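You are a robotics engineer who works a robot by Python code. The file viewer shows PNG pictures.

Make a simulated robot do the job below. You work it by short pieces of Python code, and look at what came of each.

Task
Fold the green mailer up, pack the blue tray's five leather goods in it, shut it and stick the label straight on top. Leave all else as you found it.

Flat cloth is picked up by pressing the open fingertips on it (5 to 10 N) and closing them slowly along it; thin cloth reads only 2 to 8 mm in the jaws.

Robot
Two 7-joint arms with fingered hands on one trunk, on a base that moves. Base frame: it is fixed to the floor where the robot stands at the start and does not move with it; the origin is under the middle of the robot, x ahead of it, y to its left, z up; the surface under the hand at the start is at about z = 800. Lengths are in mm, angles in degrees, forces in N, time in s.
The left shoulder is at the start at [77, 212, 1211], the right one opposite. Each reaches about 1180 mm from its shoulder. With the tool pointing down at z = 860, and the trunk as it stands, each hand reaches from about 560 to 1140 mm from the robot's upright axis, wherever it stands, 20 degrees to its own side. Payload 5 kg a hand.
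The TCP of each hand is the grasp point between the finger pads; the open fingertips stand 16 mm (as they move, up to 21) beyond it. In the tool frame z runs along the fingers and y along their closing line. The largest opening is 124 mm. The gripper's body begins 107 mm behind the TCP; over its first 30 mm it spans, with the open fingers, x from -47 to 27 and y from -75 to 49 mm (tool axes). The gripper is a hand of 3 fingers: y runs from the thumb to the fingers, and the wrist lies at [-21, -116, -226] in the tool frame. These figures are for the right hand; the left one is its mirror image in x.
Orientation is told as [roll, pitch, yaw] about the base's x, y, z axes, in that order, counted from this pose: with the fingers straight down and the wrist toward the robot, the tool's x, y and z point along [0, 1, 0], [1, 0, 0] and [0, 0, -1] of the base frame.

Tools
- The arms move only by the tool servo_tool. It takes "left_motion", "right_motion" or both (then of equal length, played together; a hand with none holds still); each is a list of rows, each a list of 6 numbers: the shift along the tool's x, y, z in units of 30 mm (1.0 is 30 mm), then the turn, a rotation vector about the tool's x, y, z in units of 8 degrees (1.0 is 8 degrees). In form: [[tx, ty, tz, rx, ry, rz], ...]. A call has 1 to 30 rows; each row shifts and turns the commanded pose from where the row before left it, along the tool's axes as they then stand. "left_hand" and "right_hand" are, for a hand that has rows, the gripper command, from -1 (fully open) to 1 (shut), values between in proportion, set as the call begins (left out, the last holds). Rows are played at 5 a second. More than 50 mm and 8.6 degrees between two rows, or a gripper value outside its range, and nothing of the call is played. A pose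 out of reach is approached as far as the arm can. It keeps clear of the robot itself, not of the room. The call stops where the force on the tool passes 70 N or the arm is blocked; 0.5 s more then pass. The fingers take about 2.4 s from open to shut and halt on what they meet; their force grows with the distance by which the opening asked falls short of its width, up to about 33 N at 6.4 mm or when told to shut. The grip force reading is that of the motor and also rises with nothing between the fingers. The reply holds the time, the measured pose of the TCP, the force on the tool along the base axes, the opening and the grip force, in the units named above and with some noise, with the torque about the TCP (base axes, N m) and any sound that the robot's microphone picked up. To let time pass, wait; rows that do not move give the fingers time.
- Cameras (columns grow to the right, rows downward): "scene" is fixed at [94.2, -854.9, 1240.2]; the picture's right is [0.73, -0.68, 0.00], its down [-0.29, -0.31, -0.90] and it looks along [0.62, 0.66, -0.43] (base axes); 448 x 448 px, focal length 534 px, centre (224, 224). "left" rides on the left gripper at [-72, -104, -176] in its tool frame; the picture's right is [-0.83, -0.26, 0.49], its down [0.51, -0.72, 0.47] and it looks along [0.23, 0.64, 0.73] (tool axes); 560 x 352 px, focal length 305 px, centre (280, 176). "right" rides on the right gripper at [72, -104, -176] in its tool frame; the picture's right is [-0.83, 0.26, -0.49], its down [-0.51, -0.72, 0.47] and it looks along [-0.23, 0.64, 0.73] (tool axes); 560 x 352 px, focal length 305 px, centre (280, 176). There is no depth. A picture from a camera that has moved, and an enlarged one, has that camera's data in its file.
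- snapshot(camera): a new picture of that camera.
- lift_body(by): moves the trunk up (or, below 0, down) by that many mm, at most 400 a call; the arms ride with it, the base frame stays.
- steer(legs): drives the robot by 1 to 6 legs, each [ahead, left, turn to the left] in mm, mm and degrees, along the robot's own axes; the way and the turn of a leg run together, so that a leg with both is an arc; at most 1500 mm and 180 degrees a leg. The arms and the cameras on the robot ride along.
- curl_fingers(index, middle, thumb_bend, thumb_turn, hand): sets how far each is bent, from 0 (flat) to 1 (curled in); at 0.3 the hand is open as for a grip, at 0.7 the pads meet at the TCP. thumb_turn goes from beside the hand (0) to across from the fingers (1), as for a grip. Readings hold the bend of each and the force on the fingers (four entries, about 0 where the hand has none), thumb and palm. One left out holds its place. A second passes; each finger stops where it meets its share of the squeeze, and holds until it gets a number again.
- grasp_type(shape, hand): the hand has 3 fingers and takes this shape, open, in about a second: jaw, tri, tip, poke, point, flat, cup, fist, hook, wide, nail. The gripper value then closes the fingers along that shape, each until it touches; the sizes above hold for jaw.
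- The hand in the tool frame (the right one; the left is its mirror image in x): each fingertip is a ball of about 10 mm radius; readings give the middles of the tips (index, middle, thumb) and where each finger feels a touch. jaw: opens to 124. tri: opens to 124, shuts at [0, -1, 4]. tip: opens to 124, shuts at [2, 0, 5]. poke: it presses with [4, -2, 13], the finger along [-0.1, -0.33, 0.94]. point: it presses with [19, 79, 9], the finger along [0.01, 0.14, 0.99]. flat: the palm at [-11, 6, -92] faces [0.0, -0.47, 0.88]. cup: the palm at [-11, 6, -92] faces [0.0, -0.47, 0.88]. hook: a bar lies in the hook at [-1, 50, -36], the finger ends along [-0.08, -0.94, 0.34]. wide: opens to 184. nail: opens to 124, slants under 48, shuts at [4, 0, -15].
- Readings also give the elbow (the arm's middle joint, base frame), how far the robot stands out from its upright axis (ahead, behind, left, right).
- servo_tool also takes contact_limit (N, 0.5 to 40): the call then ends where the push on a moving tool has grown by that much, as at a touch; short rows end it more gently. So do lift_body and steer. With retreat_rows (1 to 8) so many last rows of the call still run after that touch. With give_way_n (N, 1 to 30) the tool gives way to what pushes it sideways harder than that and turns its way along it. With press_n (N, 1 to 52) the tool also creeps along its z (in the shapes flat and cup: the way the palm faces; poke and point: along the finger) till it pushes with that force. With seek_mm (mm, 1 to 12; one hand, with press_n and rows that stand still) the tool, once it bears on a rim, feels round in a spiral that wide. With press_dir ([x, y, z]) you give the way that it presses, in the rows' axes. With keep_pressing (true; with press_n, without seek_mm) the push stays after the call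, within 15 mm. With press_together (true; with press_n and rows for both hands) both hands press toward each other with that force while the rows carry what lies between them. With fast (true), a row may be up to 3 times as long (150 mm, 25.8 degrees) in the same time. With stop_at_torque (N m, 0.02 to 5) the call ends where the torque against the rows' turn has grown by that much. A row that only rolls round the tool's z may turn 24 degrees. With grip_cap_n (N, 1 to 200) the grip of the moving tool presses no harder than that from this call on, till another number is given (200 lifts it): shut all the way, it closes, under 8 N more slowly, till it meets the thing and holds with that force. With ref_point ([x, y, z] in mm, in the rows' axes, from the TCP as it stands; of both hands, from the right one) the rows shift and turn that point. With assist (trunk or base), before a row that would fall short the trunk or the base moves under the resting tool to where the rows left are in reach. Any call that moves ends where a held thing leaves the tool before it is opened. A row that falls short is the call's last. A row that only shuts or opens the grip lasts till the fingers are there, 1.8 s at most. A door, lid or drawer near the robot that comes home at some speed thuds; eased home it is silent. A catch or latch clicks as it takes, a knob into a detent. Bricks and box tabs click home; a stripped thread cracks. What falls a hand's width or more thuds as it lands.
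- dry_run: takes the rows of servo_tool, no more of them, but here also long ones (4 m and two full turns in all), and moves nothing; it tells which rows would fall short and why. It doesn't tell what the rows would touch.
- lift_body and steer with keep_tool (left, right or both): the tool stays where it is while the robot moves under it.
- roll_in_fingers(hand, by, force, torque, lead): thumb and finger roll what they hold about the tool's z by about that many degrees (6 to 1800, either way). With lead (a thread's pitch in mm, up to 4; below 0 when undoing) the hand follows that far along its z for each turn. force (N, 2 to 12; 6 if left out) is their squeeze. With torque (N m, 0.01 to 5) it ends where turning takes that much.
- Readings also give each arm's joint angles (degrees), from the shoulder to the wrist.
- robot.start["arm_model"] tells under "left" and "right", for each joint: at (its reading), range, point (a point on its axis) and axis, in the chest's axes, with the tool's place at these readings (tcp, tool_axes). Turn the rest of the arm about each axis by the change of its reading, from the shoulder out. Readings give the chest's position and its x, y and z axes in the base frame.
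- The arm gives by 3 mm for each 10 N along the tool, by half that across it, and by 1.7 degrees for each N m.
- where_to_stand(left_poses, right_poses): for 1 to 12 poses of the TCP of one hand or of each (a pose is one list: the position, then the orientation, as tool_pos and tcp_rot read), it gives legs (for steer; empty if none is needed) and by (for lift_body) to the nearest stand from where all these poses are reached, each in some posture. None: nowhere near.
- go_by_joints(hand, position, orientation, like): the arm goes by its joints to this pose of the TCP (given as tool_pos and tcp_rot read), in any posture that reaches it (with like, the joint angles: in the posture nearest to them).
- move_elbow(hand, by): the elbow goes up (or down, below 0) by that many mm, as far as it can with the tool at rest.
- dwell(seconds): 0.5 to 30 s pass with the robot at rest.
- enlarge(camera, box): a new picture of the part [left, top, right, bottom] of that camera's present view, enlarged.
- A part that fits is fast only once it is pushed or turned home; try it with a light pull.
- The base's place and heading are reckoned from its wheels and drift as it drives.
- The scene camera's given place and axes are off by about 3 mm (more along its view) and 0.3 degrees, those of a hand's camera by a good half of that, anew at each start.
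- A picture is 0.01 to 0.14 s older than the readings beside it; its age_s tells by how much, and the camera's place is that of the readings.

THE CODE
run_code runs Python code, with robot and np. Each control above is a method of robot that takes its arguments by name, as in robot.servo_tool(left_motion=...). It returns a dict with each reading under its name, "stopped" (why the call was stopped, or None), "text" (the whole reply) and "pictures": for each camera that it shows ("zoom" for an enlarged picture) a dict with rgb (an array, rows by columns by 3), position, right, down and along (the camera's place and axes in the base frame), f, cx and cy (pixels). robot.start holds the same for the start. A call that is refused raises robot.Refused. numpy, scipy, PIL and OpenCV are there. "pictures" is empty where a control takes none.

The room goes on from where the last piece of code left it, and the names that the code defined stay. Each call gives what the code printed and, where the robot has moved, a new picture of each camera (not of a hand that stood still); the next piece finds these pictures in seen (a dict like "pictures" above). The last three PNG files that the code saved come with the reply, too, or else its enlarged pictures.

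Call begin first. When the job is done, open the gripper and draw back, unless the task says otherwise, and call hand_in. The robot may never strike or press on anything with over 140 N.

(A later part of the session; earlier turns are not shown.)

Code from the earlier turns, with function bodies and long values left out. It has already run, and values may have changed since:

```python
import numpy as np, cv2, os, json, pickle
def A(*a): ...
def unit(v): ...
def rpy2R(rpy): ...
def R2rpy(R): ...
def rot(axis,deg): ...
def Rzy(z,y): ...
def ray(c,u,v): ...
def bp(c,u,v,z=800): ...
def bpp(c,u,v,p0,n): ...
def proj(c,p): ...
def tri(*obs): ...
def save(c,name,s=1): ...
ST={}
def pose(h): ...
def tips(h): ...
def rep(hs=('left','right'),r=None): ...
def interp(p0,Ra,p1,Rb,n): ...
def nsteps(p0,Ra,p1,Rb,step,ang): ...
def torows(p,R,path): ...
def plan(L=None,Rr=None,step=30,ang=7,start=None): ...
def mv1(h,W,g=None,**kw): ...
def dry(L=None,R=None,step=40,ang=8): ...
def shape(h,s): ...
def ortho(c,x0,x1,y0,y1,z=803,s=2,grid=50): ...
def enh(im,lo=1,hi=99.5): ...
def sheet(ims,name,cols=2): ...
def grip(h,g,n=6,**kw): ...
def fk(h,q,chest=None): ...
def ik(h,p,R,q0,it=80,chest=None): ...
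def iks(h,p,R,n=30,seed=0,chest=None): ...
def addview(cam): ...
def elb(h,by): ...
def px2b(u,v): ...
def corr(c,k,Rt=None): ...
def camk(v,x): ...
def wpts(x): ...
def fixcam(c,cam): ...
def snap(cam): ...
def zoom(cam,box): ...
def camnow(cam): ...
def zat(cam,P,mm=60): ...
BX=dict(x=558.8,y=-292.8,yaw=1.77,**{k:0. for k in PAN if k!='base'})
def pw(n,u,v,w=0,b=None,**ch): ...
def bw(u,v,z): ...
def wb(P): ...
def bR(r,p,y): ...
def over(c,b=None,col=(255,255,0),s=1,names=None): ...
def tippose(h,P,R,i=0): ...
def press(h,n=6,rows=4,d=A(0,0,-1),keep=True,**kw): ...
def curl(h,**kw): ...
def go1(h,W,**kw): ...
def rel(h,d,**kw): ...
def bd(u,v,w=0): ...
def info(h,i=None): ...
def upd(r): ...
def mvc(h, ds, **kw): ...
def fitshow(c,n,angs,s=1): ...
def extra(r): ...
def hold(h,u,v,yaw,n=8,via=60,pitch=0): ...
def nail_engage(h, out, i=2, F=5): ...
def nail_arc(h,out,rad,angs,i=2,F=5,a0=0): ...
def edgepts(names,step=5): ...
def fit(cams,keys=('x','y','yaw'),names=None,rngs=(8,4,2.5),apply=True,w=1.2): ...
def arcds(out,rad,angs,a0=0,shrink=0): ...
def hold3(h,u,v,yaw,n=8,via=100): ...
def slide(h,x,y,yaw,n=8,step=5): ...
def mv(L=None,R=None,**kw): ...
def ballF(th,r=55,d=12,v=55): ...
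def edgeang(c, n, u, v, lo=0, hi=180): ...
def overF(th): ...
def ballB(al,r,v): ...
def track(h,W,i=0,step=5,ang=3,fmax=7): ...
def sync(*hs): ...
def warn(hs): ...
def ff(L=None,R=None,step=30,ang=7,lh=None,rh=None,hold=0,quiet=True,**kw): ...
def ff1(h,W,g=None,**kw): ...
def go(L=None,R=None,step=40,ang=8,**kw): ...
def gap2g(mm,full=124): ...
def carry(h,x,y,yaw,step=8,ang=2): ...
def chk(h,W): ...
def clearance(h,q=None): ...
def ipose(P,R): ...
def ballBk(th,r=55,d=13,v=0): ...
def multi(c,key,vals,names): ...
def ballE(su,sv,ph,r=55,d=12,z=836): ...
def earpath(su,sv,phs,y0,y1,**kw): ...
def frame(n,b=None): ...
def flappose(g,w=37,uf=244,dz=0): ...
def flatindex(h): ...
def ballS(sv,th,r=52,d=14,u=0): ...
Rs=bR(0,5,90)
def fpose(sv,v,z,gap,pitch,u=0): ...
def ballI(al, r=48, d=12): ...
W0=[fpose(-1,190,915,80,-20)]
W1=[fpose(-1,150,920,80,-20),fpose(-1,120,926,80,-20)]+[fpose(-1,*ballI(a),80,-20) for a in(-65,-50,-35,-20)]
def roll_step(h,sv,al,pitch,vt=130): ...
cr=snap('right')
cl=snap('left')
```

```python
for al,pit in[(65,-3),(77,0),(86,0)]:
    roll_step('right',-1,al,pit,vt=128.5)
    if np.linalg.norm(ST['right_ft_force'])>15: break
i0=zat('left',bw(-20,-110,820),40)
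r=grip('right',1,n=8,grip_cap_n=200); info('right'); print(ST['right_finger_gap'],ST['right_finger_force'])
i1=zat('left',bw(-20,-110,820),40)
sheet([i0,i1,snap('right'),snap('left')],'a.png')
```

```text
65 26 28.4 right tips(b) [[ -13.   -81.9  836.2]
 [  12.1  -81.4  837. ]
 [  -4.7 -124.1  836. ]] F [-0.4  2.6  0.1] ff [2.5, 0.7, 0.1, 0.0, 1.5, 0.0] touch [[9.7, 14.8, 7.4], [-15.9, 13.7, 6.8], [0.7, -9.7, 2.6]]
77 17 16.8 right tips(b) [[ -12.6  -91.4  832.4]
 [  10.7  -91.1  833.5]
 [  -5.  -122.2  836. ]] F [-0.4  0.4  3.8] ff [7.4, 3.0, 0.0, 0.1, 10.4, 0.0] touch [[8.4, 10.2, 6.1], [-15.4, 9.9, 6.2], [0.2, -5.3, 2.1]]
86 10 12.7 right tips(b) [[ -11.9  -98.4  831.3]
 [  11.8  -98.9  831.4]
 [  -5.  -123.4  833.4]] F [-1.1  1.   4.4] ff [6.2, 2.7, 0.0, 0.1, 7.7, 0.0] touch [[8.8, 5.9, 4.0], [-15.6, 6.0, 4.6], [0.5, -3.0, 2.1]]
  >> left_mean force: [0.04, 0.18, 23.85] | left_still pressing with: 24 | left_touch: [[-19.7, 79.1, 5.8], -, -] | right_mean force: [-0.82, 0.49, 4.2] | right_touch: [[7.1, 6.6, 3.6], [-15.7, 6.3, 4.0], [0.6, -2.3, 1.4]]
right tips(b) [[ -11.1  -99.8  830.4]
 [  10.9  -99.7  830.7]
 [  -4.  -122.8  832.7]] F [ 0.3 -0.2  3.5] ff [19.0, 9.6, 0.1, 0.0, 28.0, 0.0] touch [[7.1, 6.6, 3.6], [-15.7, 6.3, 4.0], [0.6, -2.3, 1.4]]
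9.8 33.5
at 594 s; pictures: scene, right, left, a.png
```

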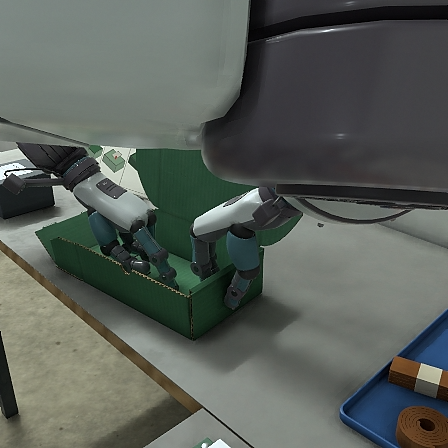

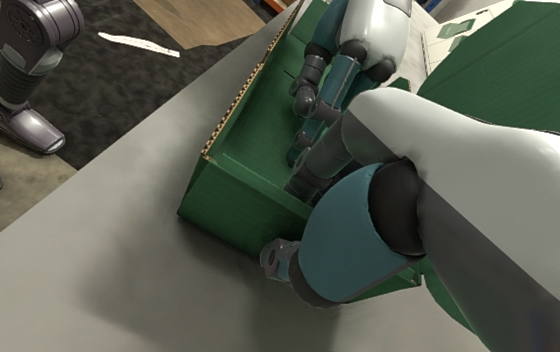

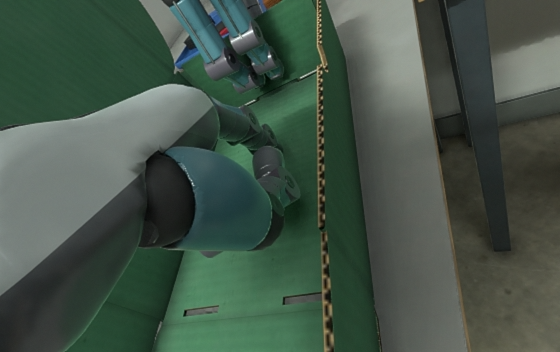

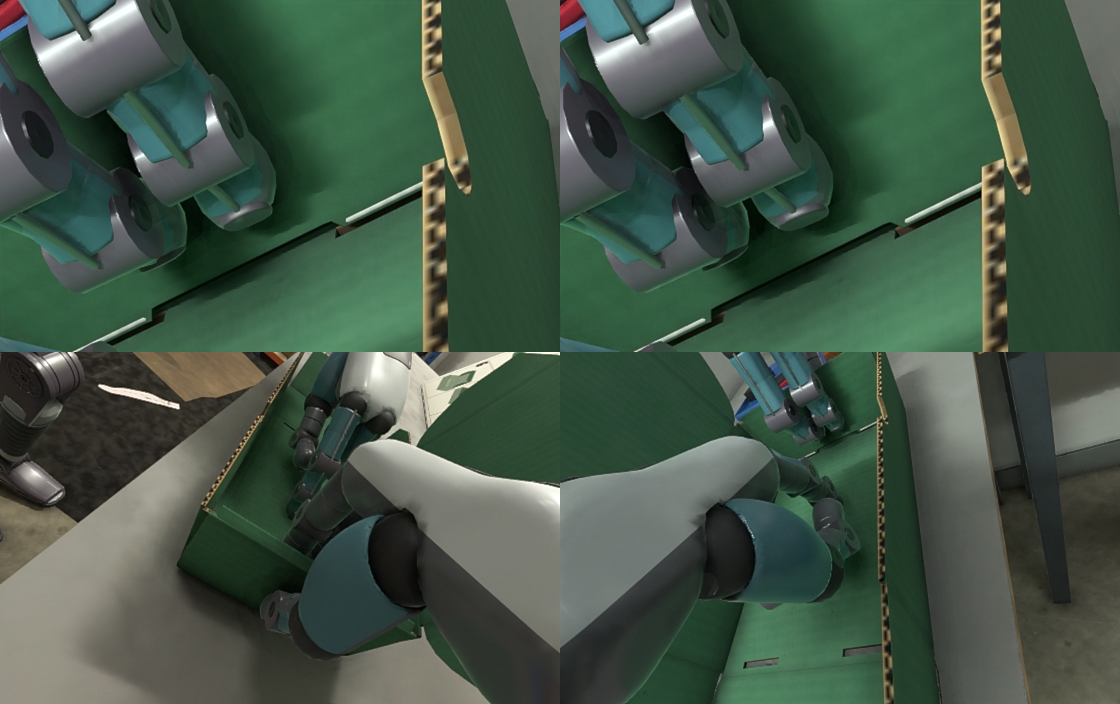

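```python
sheet([enh(zat('right',bw(-70,-113,872),22)['rgb']),enh(zat('left',bw(-28,-111,804),14)['rgb']),enh(zat('scene',bw(-72,-115,865),30)['rgb']),enh(zat('left',bw(60,-113,860),30)['rgb'])],'a.png')
print(r['text'])
```

```text
time_s: 594.3
left_tool_pos: [487.5, -220.3, 796.5]
left_tcp_rot: [-0.4, -8.7, -65.3]
left_ft_force: [-0.7, -1.1, 24.6]
left_mean force: [0.04, 0.18, 23.85]
left_still pressing with: 24
left_moment: [-1.89, -0.35, 0.04]
left_finger_gap: 119.1
left_finger_force: 0.0
left_shape: point
left_bend: [0.28, 1.0, 1.0, 0.87]
left_finger forces: [23.8, 0.0, 0.1, 0.0, 0.1, 0.0]
left_fingertips: [[-18.8, 78.4, 0.3], [14.0, -8.9, -69.5], [-22.6, 36.9, -32.0]]
left_touch: [[-19.7, 79.1, 5.8], -, -]
left_joint angles: [118.6, 37.0, -123.3, 116.3, 36.8, -20.5, 49.7]
left_elbow: [372.7, 299.6, 1225.2]
right_tool_pos: [518.3, -402.2, 834.6]
right_tcp_rot: [-0.3, -0.4, 97.5]
right_ft_force: [0.3, -0.2, 3.5]
right_mean force: [-0.82, 0.49, 4.2]
right_moment: [0.04, 0.0, 0.05]
right_finger_gap: 9.8
right_finger_force: 33.5
right_shape: jaw
right_bend: [0.69, 0.69, 0.67, 1.0]
right_finger forces: [19.0, 9.6, 0.1, 0.0, 28.0, 0.0]
right_fingertips: [[6.7, 12.8, 4.3], [-15.3, 13.0, 4.1], [-0.5, -10.1, 1.8]]
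right_touch: [[7.1, 6.6, 3.6], [-15.7, 6.3, 4.0], [0.6, -2.3, 1.4]]
right_joint angles: [119.8, 58.0, -115.5, 102.7, 125.4, -49.3, -74.5]
right_elbow: [242.2, -775.9, 1233.4]
right joints allow a turn about the tool's z of: [30.0, -140.0]
trunk travel left (down, up): [-428.0, 135.0]
robot x, y, heading: [-105.9, -174.6, -0.4]
stands out: [729.0, 260.0, 567.0, 691.0]
chest position: [-54.2, -172.2, 1246.4]
chest axes: [[0.889, -0.0079, -0.4579], [0.0086, 1.0, -0.0005], [0.4579, -0.0036, 0.889]]
at 594 s; pictures: a.png
```

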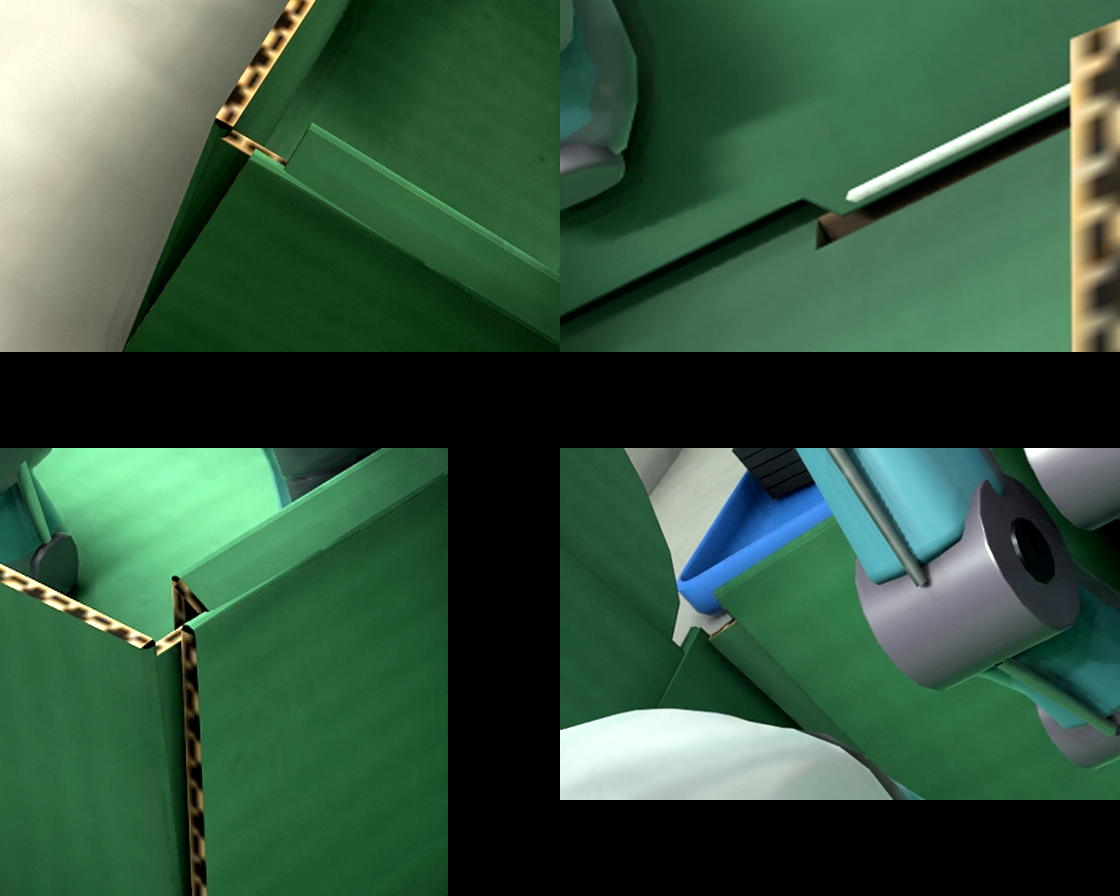

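```python
def snd(r):
    return [l for l in r['text'].split('\n') if any(w in l.lower() for w in('sound','click','heard','thud','crack'))]
ims=[]
for n in(10,18):
    r=press('right',n,rows=8,keep=False); print(snd(r)); info('right')
    ims+= [enh(zat('left',bw(-28,-111,804),14)['rgb']),enh(zat('right',bw(-70,-113,872),22)['rgb'])]
sheet(ims,'a.png')
```

```text
right p [ 519.1 -400.1  834.5] rpy [-0.4 -0.4 97.5] F [ 0.2 -0.2 10.2] gap 9.8 ff [19.5, 9.9, 0.0, 0.0, 29.9, 0.1]
[]
right tips(b) [[ -10.1  -97.9  830.2]
 [  11.9  -97.7  830.6]
 [  -3.9 -120.7  833.3]] F [ 0.2 -0.2 10.2] ff [19.5, 9.9, 0.0, 0.0, 29.9, 0.1] touch [[6.8, 6.0, 3.3], [-14.7, 6.3, 4.6], [-0.6, -3.0, 2.3]]
right p [ 519.3 -400.1  834.1] rpy [-0.4 -0.3 97.5] F [-1.9 -0.2 16.6] gap 10.0 ff [20.9, 11.0, 0.0, 0.0, 31.5, 0.0]
[]
right tips(b) [[  -9.9  -97.9  829.8]
 [  12.1  -97.7  830.2]
 [  -3.7 -120.7  832.9]] F [-1.9 -0.2 16.6] ff [20.9, 11.0, 0.0, 0.0, 31.5, 0.0] touch [[6.7, 5.8, 3.8], [-14.9, 6.0, 3.3], [-0.8, -2.7, 2.1]]
at 598 s; pictures: scene, a.png
```

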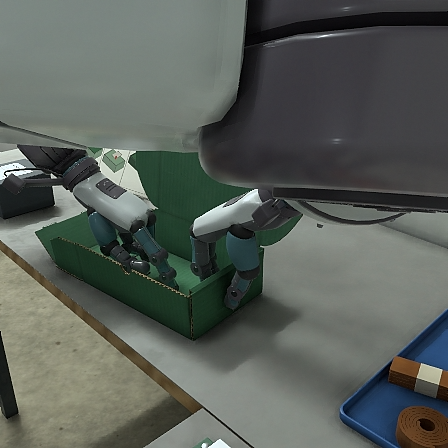

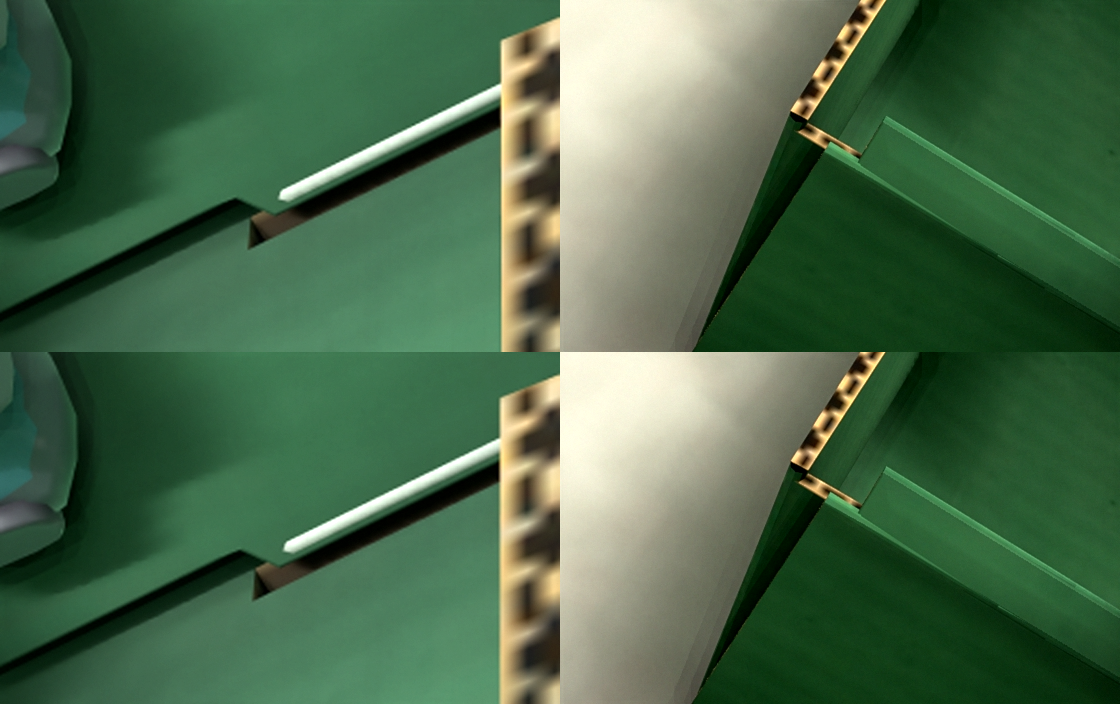

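```python
r=press('right',3,rows=6,keep=False)
grip('right',1,n=4,grip_cap_n=6); info('right')
mvc('left',[A(0,0,10)]*3+[A(0,0,25)]*4); 
Rl=bR(0,0,-45)
go(L=[tippose('left',bw(-52,-60,930),Rl),tippose('left',bw(-52,-110,900),Rl)],step=20)
info('left',0); info('right')
cr=snap('right'); cl=snap('left')
sheet([cr,cl,over(zat('left',bw(-52,-110,875),40)),over(zat('right',bw(-52,-110,875),40))],'a.png')
```

```text
right p [ 519.1 -400.1  834.6] rpy [-0.3 -0.2 97.5] F [0.  1.2 3.8] gap 9.9 ff [19.7, 10.0, 0.0, 0.0, 28.8, 0.0]
  >> left_mean force: [0.58, -0.04, 23.79] | left_still pressing with: 24 | left_touch: [[-20.3, 78.9, 6.0], -, -] | right_mean force: [0.28, 1.91, 3.94] | right_touch: [[8.2, 5.9, 3.7], [-15.5, 5.6, 4.0], [0.3, -3.8, 1.8]]
right tips(b) [[ -11.8  -96.8  831.1]
 [  11.8  -96.   830.8]
 [  -4.3 -122.   833.3]] F [0.9 1.7 3.4] ff [4.0, 2.6, 0.0, 0.0, 4.0, 0.1] touch [[8.2, 5.9, 3.7], [-15.5, 5.6, 4.0], [0.3, -3.8, 1.8]]
left p [ 422.3 -344.7  899.3] rpy [  0.    0.1 -37.4] F [ 0.8  0.6 -1.3] gap 118.9 ff [0.0, 0.0, 0.0, 0.0, 0.1, 0.1]
left tips(b) [ -51.4 -110.6  899.5] F [ 0.8  0.6 -1.3] ff [0.0, 0.0, 0.0, 0.0, 0.1, 0.1] touch None
right tips(b) [[ -11.7  -98.8  828. ]
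 [  12.   -99.5  829.4]
 [  -3.6 -124.8  828.8]] F [-0.7  0.2  0.1] ff [2.9, 2.0, 0.0, 0.0, 4.9, 0.1] touch [[6.9, 5.0, 5.8], [-15.6, 5.4, 3.9], [1.0, -4.2, 3.5]]
at 606 s; pictures: scene, left, a.png
```

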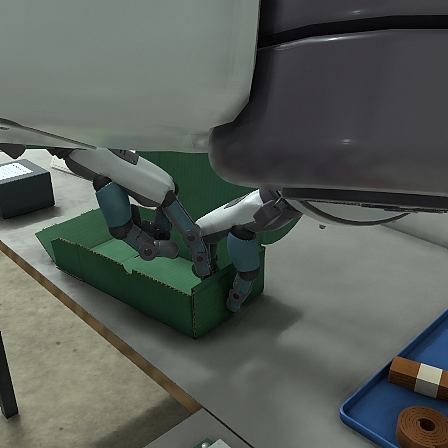

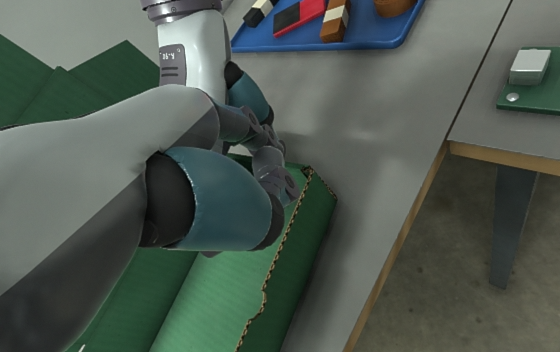

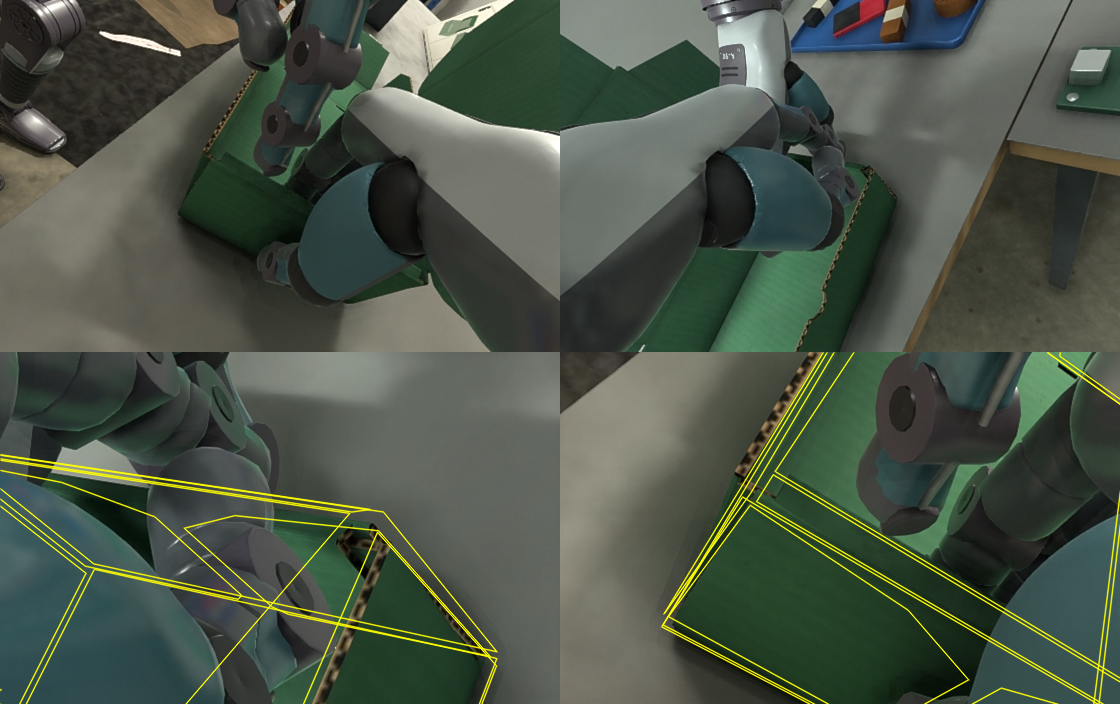

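```python
zr=zat('right',bw(-62,-110,875),25); zl=zat('left',bw(-68,-110,875),25)
sheet([enh(zr['rgb']),enh(zl['rgb'])],'a.png')
```

```text
at 606 s; pictures: a.png
```

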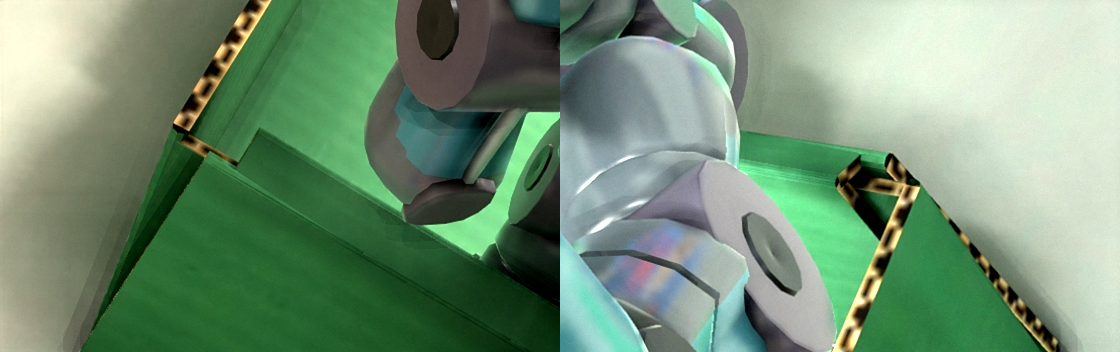

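```python
P,e=tri((zr,261,129),(zl,277,177)); print('ridge',wb(P),e)
P2,e=tri((zr,209,153),(zl,331,154)); print('outer top',wb(P2),e)
P3,e=tri((zr,180,127),(zl,350,188)); print('front top',wb(P3),e)
vr=wb(P)[1]; zr_=P[2]
ff(L=[tippose('left',bw(-52,vr+0.5,zr_+13),Rl)],step=5,hold=2); info('left',0)
r=ff(L=[tippose('left',bw(-52,vr+0.5,zr_+2),Rl)],step=1.5,contact_limit=2); info('left',0)
ims=[]
for n in(8,16):
    r=press('left',n,rows=8,keep=False); print(snd(r)); info('left',0); info('right')
    ims+=[enh(zat('right',bw(-62,-110,875),25)['rgb']),enh(zat('left',bw(-68,-110,875),25)['rgb'])]
    if snd(r): break
sheet(ims,'a.png')
```

```text
ridge [ -69.7 -108.9  878.2] [0.0, 0.0]
outer top [ -74.3 -115.1  875.3] [0.3, 0.3]
front top [ -78.8 -111.5  873.1] [0.4, 0.4]
left tips(b) [ -52.7 -111.2  890.9] F [-0.6  0.7  0. ] ff [0.1, 0.0, 0.1, 0.0, 0.1, 0.0] touch None
  >> stopped in row 6 (left hand): touch
left tips(b) [ -50.8 -109.8  885.8] F [-0.2  0.5  1.5] ff [0.8, 0.0, 0.0, 0.0, 0.0, 0.1] touch [[-18.2, 77.3, 8.4], None, None]
left p [ 423.4 -344.8  881.7] rpy [ -0.4  -0.9 -37.4] F [-1.  -1.2  6.7] gap 0.0 ff [6.8, 0.0, 0.0, 0.0, 0.0, 0.1]
[]
left tips(b) [ -49.3 -111.6  882.8] F [-1.  -1.2  6.7] ff [6.8, 0.0, 0.0, 0.0, 0.0, 0.1] touch [[-17.1, 75.9, 5.7], None, None]
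right tips(b) [[ -12.5  -98.5  826.3]
 [  10.9  -98.9  826.1]
 [  -4.5 -124.5  827.1]] F [ 0.6 -0.2 -0.5] ff [2.7, 1.8, 0.0, 0.0, 4.5, 0.1] touch [[7.7, 4.9, 4.4], [-14.6, 4.7, 4.0], [0.1, -4.1, 3.2]]
left p [ 423.9 -345.3  879.9] rpy [ -0.6  -2.1 -37.6] F [-1.6  0.1 15.2] gap 0.0 ff [13.7, 0.0, 0.1, 0.1, 0.0, 0.0]
[]
left tips(b) [ -48.9 -113.5  883. ] F [-1.6  0.1 15.2] ff [13.7, 0.0, 0.1, 0.1, 0.0, 0.0] touch [[-17.2, 77.3, 6.5], None, None]
right tips(b) [[ -12.8  -98.3  826.3]
 [  11.3  -97.4  826.1]
 [  -4.4 -124.8  828.1]] F [ 1.3 -0.3  0. ] ff [2.7, 1.3, 0.0, 0.0, 4.9, 0.0] touch [[8.1, 5.6, 5.0], [-15.4, 4.8, 5.1], [0.3, -3.8, 3.2]]
at 612 s; pictures: scene, left, a.png
```

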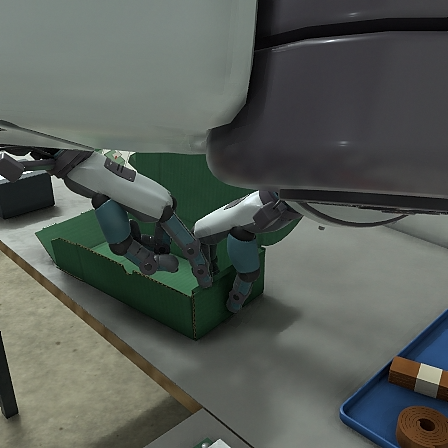

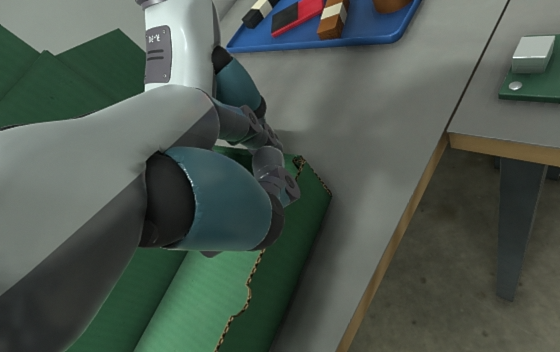

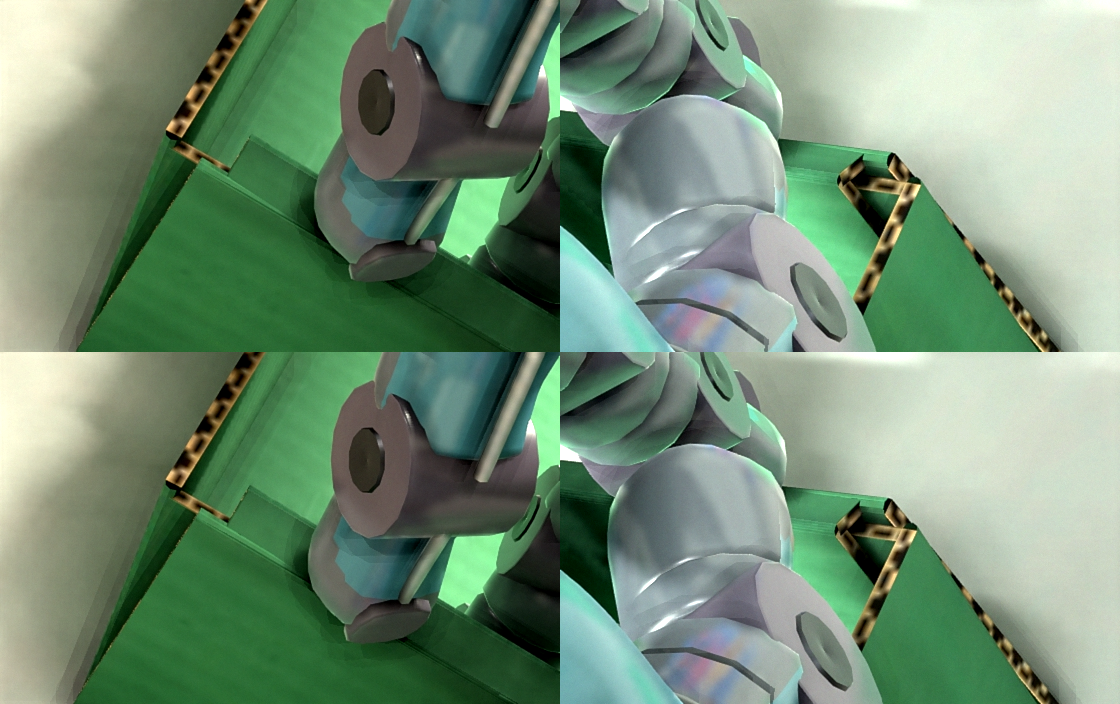

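```python
r=press('left',26,rows=8,keep=False); print(snd(r)); info('left',0); info('right')
i0=enh(zat('right',bw(-62,-110,875),25)['rgb'])
mvc('left',[A(0,0,4)]*4+[A(0,5,15)]*2)
Rv=bR(0,-5,-72)
go(L=[tippose('left',bw(0,0,900),Rv),tippose('left',bw(10,0,850),Rv)],step=20)
sheet([i0,enh(zat('right',bw(-62,-110,875),25)['rgb']),enh(zat('left',bw(-28,-111,804),14)['rgb']),enh(zat('left',bw(0,-111,820),50)['rgb'])],'a.png')
```

```text
left p [ 422.2 -346.6  874.6] rpy [ -1.   -3.6 -37.5] F [-2.2  1.3 24.8] gap 119.1 ff [24.0, 0.0, 0.0, 0.1, 0.1, 0.1]
[]
left tips(b) [ -50.8 -112.6  880.6] F [-2.2  1.3 24.8] ff [24.0, 0.0, 0.0, 0.1, 0.1, 0.1] touch [[-16.2, 76.9, 4.6], None, None]
right tips(b) [[ -12.7  -99.8  826. ]
 [  11.4  -98.9  825.8]
 [  -4.3 -126.4  827.8]] F [ 1.1 -2.   0. ] ff [2.3, 1.2, 0.0, 0.0, 5.0, 0.1] touch [[7.6, 5.1, 5.2], [-14.7, 4.9, 5.9], [-0.1, -4.4, 3.2]]
left p [ 504.1 -208.6  843.9] rpy [ -0.3  -5.2 -64.1] F [0.1 0.1 0. ] gap 0.0 ff [0.0, 0.1, 0.0, 0.0, 0.0, 0.0]
at 620 s; pictures: scene, left, a.png
```

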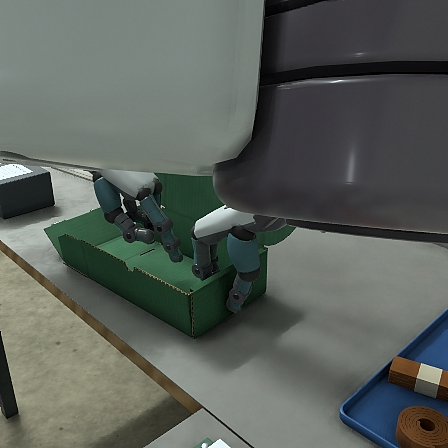

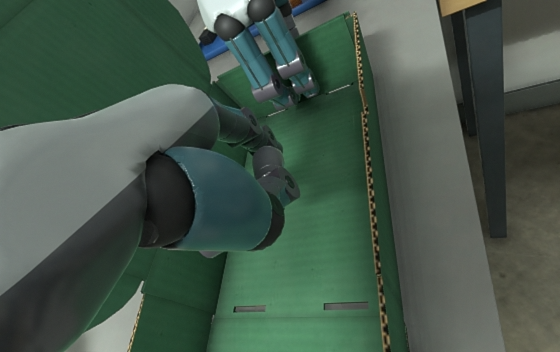

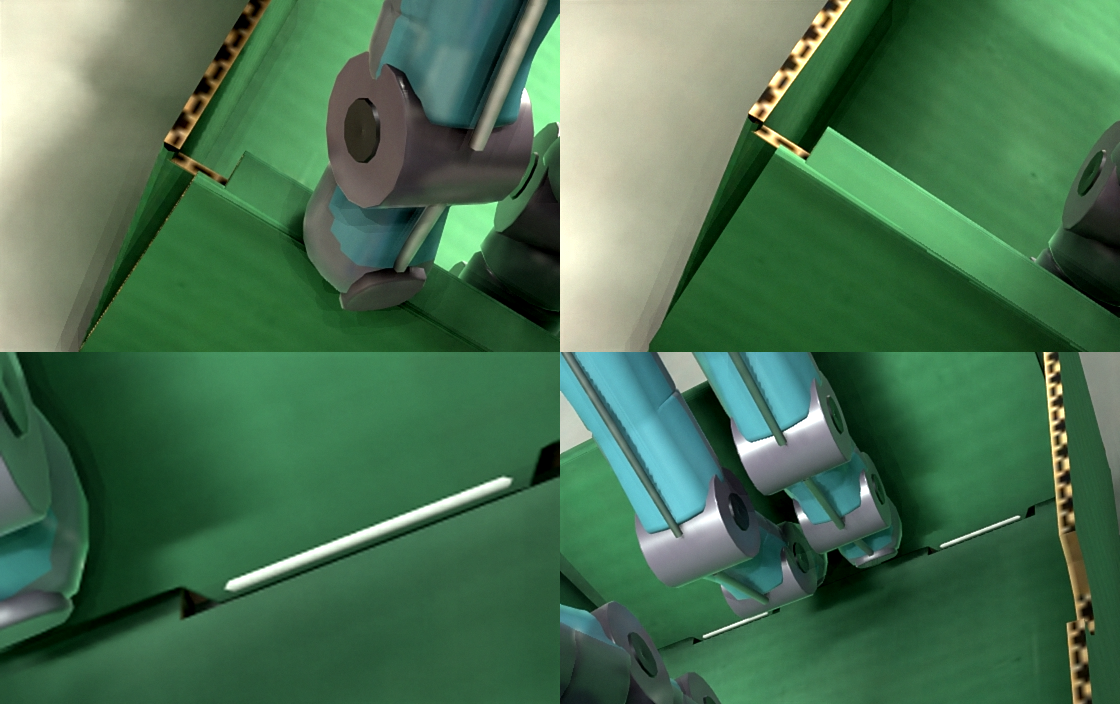

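```python
Rl=bR(0,0,-45)
go(L=[tippose('left',bw(-10,-10,920),Rv),tippose('left',bw(-50,-100,905),Rl)],step=20)
zr=zat('right',bw(-62,-110,875),25); zl=zat('left',bw(-68,-110,875),25)
sheet([enh(zr['rgb']),enh(zl['rgb']),over(snap('right')),over(snap('left'))],'a.png')
```

```text
left p [ 419.5 -334.6  905.1] rpy [  0.4  -0.2 -37.5] F [ 0.  -0.2 -0.1] gap 119.1 ff [0.0, 0.1, 0.0, 0.1, 0.0, 0.0]
at 623 s; pictures: scene, left, a.png
```

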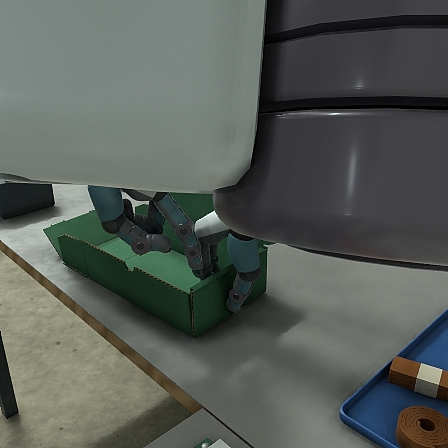

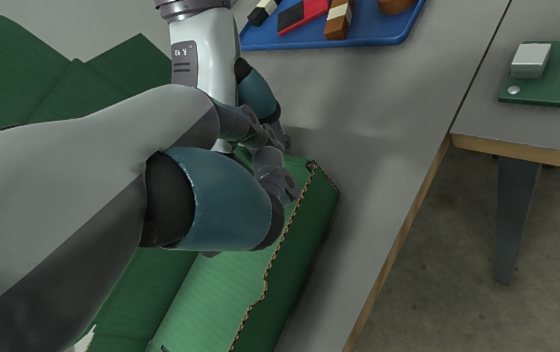

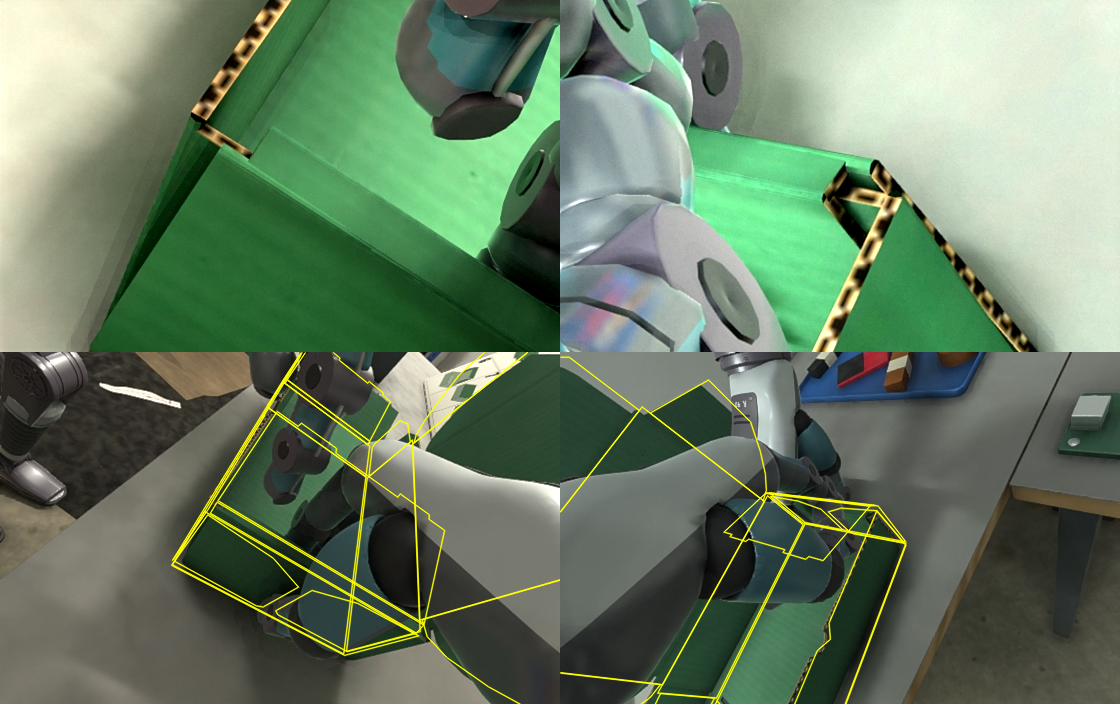

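```python
P,e=tri((zr,272,128),(zl,266,193)); print('ridge',wb(P),e)
P2,e=tri((zr,222,145),(zl,316,161)); print('outer top',wb(P2),e)
vr=wb(P)[1]; zr_=P[2]
go(L=[tippose('left',bw(-50,vr+2,zr_+15),Rl)],step=5); info('left',0)
r=ff(L=[tippose('left',bw(-50,vr+2,zr_+2),Rl)],step=1.5,contact_limit=2); info('left',0)
ims=[]
for n in(12,24,36):
    r=press('left',n,rows=8,keep=False); print(snd(r)); info('left',0); info('right')
    ims+=[enh(zat('right',bw(-62,-110,875),25)['rgb']),enh(zat('left',bw(-68,-110,875),25)['rgb'])]
    if snd(r): break
sheet(ims,'a.png')
```

```text
ridge [ -67.6 -105.4  876.3] [0.9, 0.9]
outer top [ -72.5 -111.9  875.2] [0.9, 0.9]
left p [ 422.4 -338.1  891.9] rpy [ -0.2   0.  -37.3] F [ 0.3 -0.3 -1.1] gap 119.1 ff [0.0, 0.0, 0.0, 0.1, 0.0, 0.0]
left tips(b) [ -50.4 -104.   891.9] F [ 0.3 -0.3 -1.1] ff [0.0, 0.0, 0.0, 0.1, 0.0, 0.0] touch None
  >> stopped in row 8 (left hand): touch
left tips(b) [ -48.1 -104.7  883.6] F [-0.2 -0.4  0.6] ff [1.1, 0.0, 0.1, 0.0, 0.0, 0.1] touch [[-21.2, 79.3, 7.9], None, None]
left p [ 422.2 -338.9  878. ] rpy [ -0.3  -1.9 -37.3] F [-2.5  0.8 12. ] gap 119.1 ff [12.5, 0.1, 0.0, 0.0, 0.0, 0.0]
[]
left tips(b) [ -48.6 -105.2  882.2] F [-2.5  0.8 12. ] ff [12.5, 0.1, 0.0, 0.0, 0.0, 0.0] touch [[-16.3, 85.1, 5.8], None, None]
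right tips(b) [[ -12.7  -96.7  824.8]
 [  10.9  -97.3  824.9]
 [  -3.9 -123.7  827.1]] F [ 1.7 -1.2 -0.2] ff [2.6, 1.5, 0.1, 0.0, 4.8, 0.0] touch [[8.5, 5.8, 4.9], [-15.8, 3.8, 5.1], [0.5, -5.0, 3.4]]
  >> heard: click, click
left p [ 422.6 -339.6  875.6] rpy [ -0.6  -3.9 -37.4] F [-1.7  2.5 23.6] gap 119.1 ff [23.9, 0.0, 0.1, 0.1, 0.0, 0.1]
['heard: click, click']
left tips(b) [ -48.5 -105.9  882.6] F [-1.7  2.5 23.6] ff [23.9, 0.0, 0.1, 0.1, 0.0, 0.1] touch [[-14.8, 85.0, 6.3], None, None]
right tips(b) [[ -12.   -99.2  825.5]
 [  11.   -99.5  825.1]
 [  -3.7 -125.4  827.5]] F [ 2.9 -0.4  0.2] ff [2.3, 1.2, 0.0, 0.0, 4.7, 0.1] touch [[7.6, 4.2, 5.2], [-15.0, 3.4, 5.4], [-0.5, -4.7, 2.9]]
at 631 s; pictures: scene, left, a.png
```

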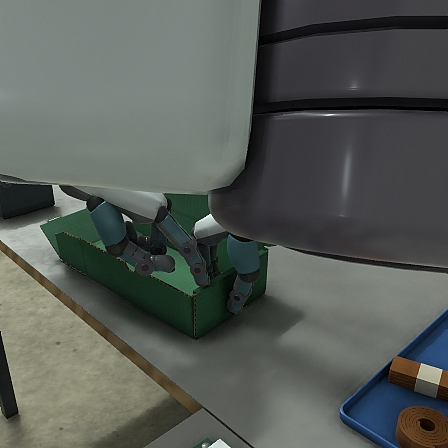

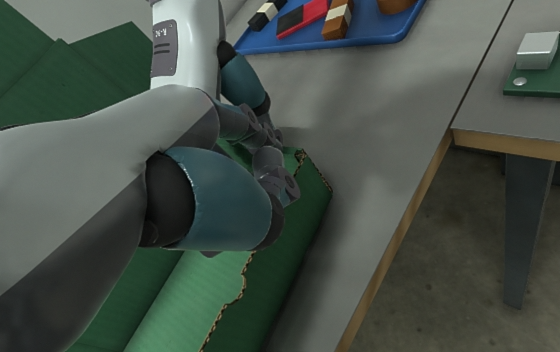

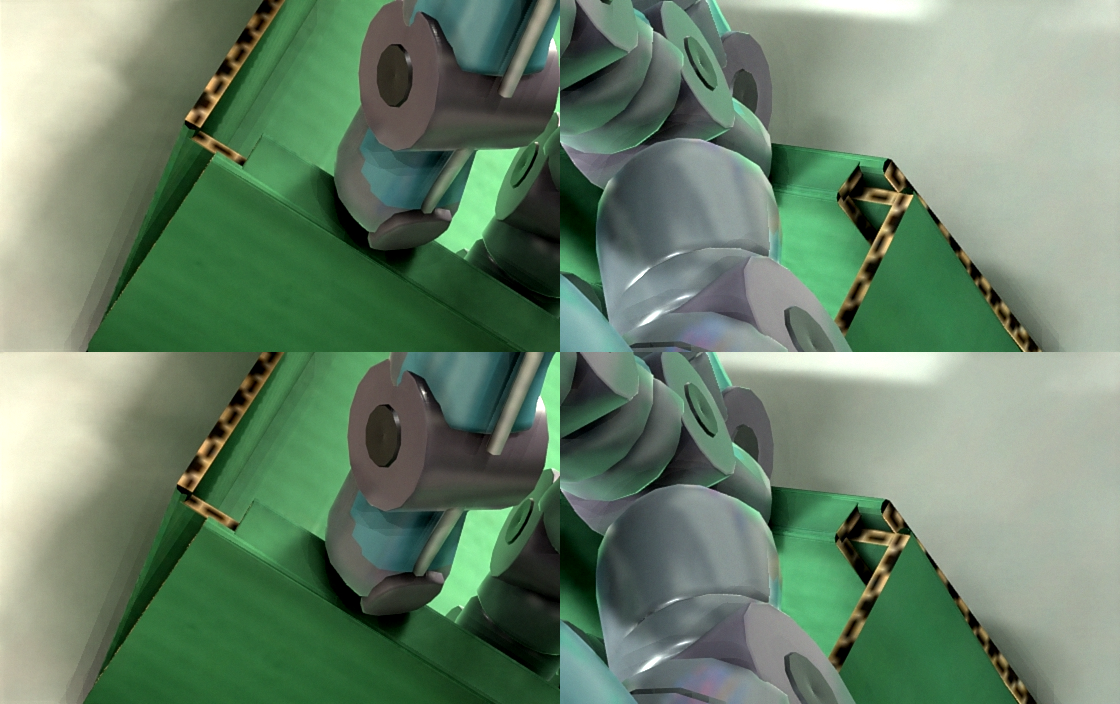

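```python
grip('right',gap2g(45),n=6,grip_cap_n=200)
mvc('left',[A(0,0,4)]*4+[A(0,5,15)]*2)
go(L=[tippose('left',bw(0,30,930),Rv)],step=20)
p,R=pose('right'); go(R=[(p+A(0,0,100),R),(bw(-20,-260,1000),bR(0,10,80))],step=25)
BX.update(Sr=90,Mr=90,Ir=90,B=85,F=87)
cr=snap('right'); cl=snap('left')
fit([cr,cl],keys=('x','y','yaw'),names=['Sl','Il','Sr','base','F','FEl'],rngs=(8,6,4,3))
sheet([over(cr),over(cl),enh(zat('left',bw(0,-111,820),50)['rgb']),cr],'a.png')
```

```text
>> left_mean force: [-0.31, 2.15, 22.9] | left_touch: [[-15.3, 84.1, 7.4], -, -] | right_mean force: [0.34, -0.15, -0.47]
left p [ 485.2 -181.5  923.4] rpy [  0.   -4.8 -64.2] F [ 0.1  0.7 -1.2] gap 119.1 ff [0.0, 0.1, 0.0, 0.0, 0.0, 0.0]
right p [ 522.7 -551.  1000.3] rpy [ 0.  10.  87.6] F [ 0.3  0.  -0.4] gap 45.4 ff [0.1, 0.0, 0.0, 0.0, 0.0, 0.0]
fit {'x': 515.3, 'y': -281.4, 'yaw': 5.9} n [52, 82] med 0.18
at 644 s; pictures: scene, right, left, a.png
```

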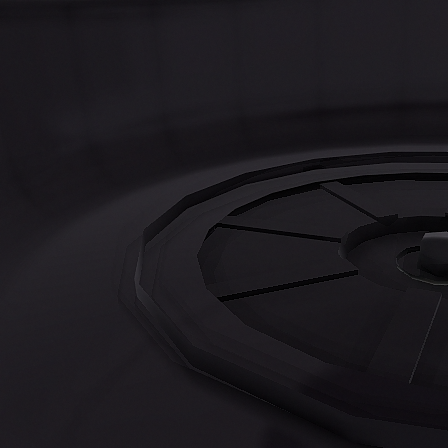

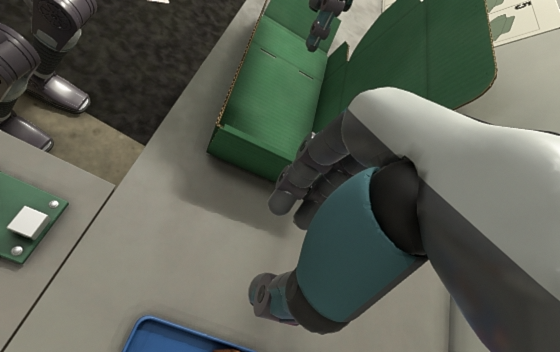

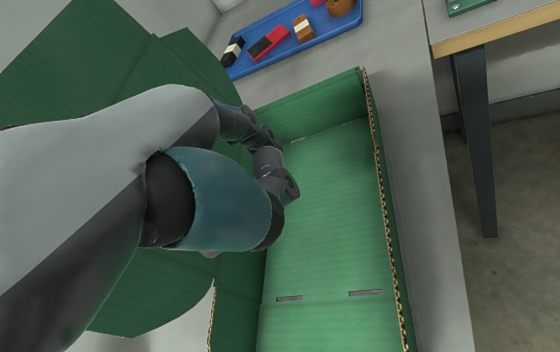

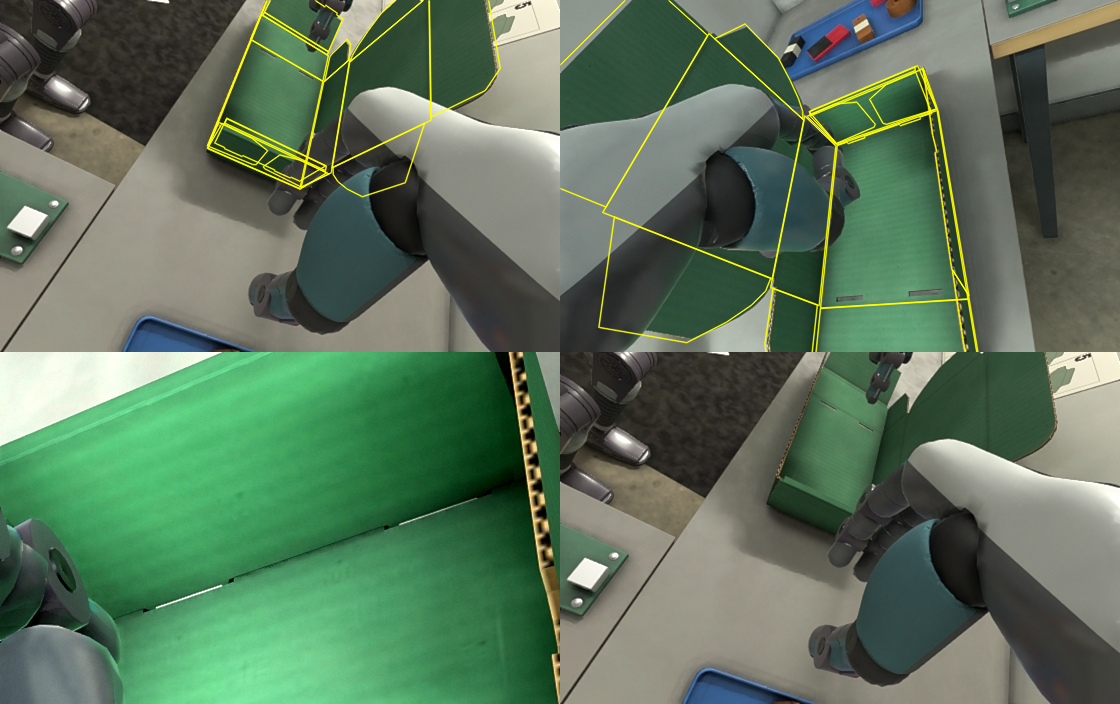

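```python
p,R=pose('left'); go(L=[(p+A(0,20,80),R),(bw(-60,260,1000),bR(0,10,-70))],step=30)
shape('right','point'); flatindex('left')
for i in range(2):
    if ST['left_fingertips'][2][2]<-36: break
    curl('left',index=0.0,middle=1.0,thumb_bend=1.0,thumb_turn=1.0)
Rh=bR(0,0,72)
go(R=[tippose('right',bw(-5,25,960),Rh)],step=30)
go(R=[tippose('right',bw(-5,25,820),Rh)],step=20)
ff(R=[tippose('right',bw(-5,25,806),Rh)],step=2,contact_limit=2); press('right',20,rows=10); info('right')
cr=snap('right'); cl=snap('left')
fit([cr,cl],keys=('x','y','yaw'),names=['Sl','Il','Sr','base','F','FEl'],rngs=(6,4,3))
sheet([over(cr),over(cl)],'a.png')
```

```text
left p [428.2 -29.9 998.2] rpy [  0.    9.9 -64.3] F [ 0.   0.  -0.1] gap 119.1 ff [0.0, 0.0, 0.1, 0.0, 0.1, 0.1]
left bend [0.02, 1.0, 1.0, 0.92] tips [[-15.9, 116.4, -25.9], [14.0, -8.9, -69.5], [-15.4, 43.0, -41.1]]
right p [ 511.4 -337.7  961.6] rpy [ 0.1 -0.1 77.9] F [ 0.3  0.4 -0.5] gap 119.0 ff [0.1, 0.1, 0.0, 0.0, 0.1, 0.0]
right p [ 509.1 -334.4  823.2] rpy [-0.2  0.5 77.7] F [ 0.1 -0.2  0.1] gap 119.0 ff [0.0, 0.1, 0.0, 0.0, 0.0, 0.0]
  >> stopped in row 7 (right hand): touch
right p [ 508.8 -333.8  805.9] rpy [ 0.  -2.4 77.9] F [-1.6 -7.6 18.7] gap 0.0 ff [18.9, 0.0, 0.1, 0.0, 0.0, 0.0]
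right tips(b) [[ -5.2  28.5 809.3]
 [ -2.7 -66.2 874.5]
 [-23.  -10.  839.5]] F [-1.6 -7.6 18.7] ff [18.9, 0.0, 0.1, 0.0, 0.0, 0.0] touch [[21.7, 81.0, 7.0], None, None]
fit {'x': 515.3, 'y': -282.9, 'yaw': 6.0} n [74, 101] med 0.12
at 660 s; pictures: scene, right, left, a.png
```

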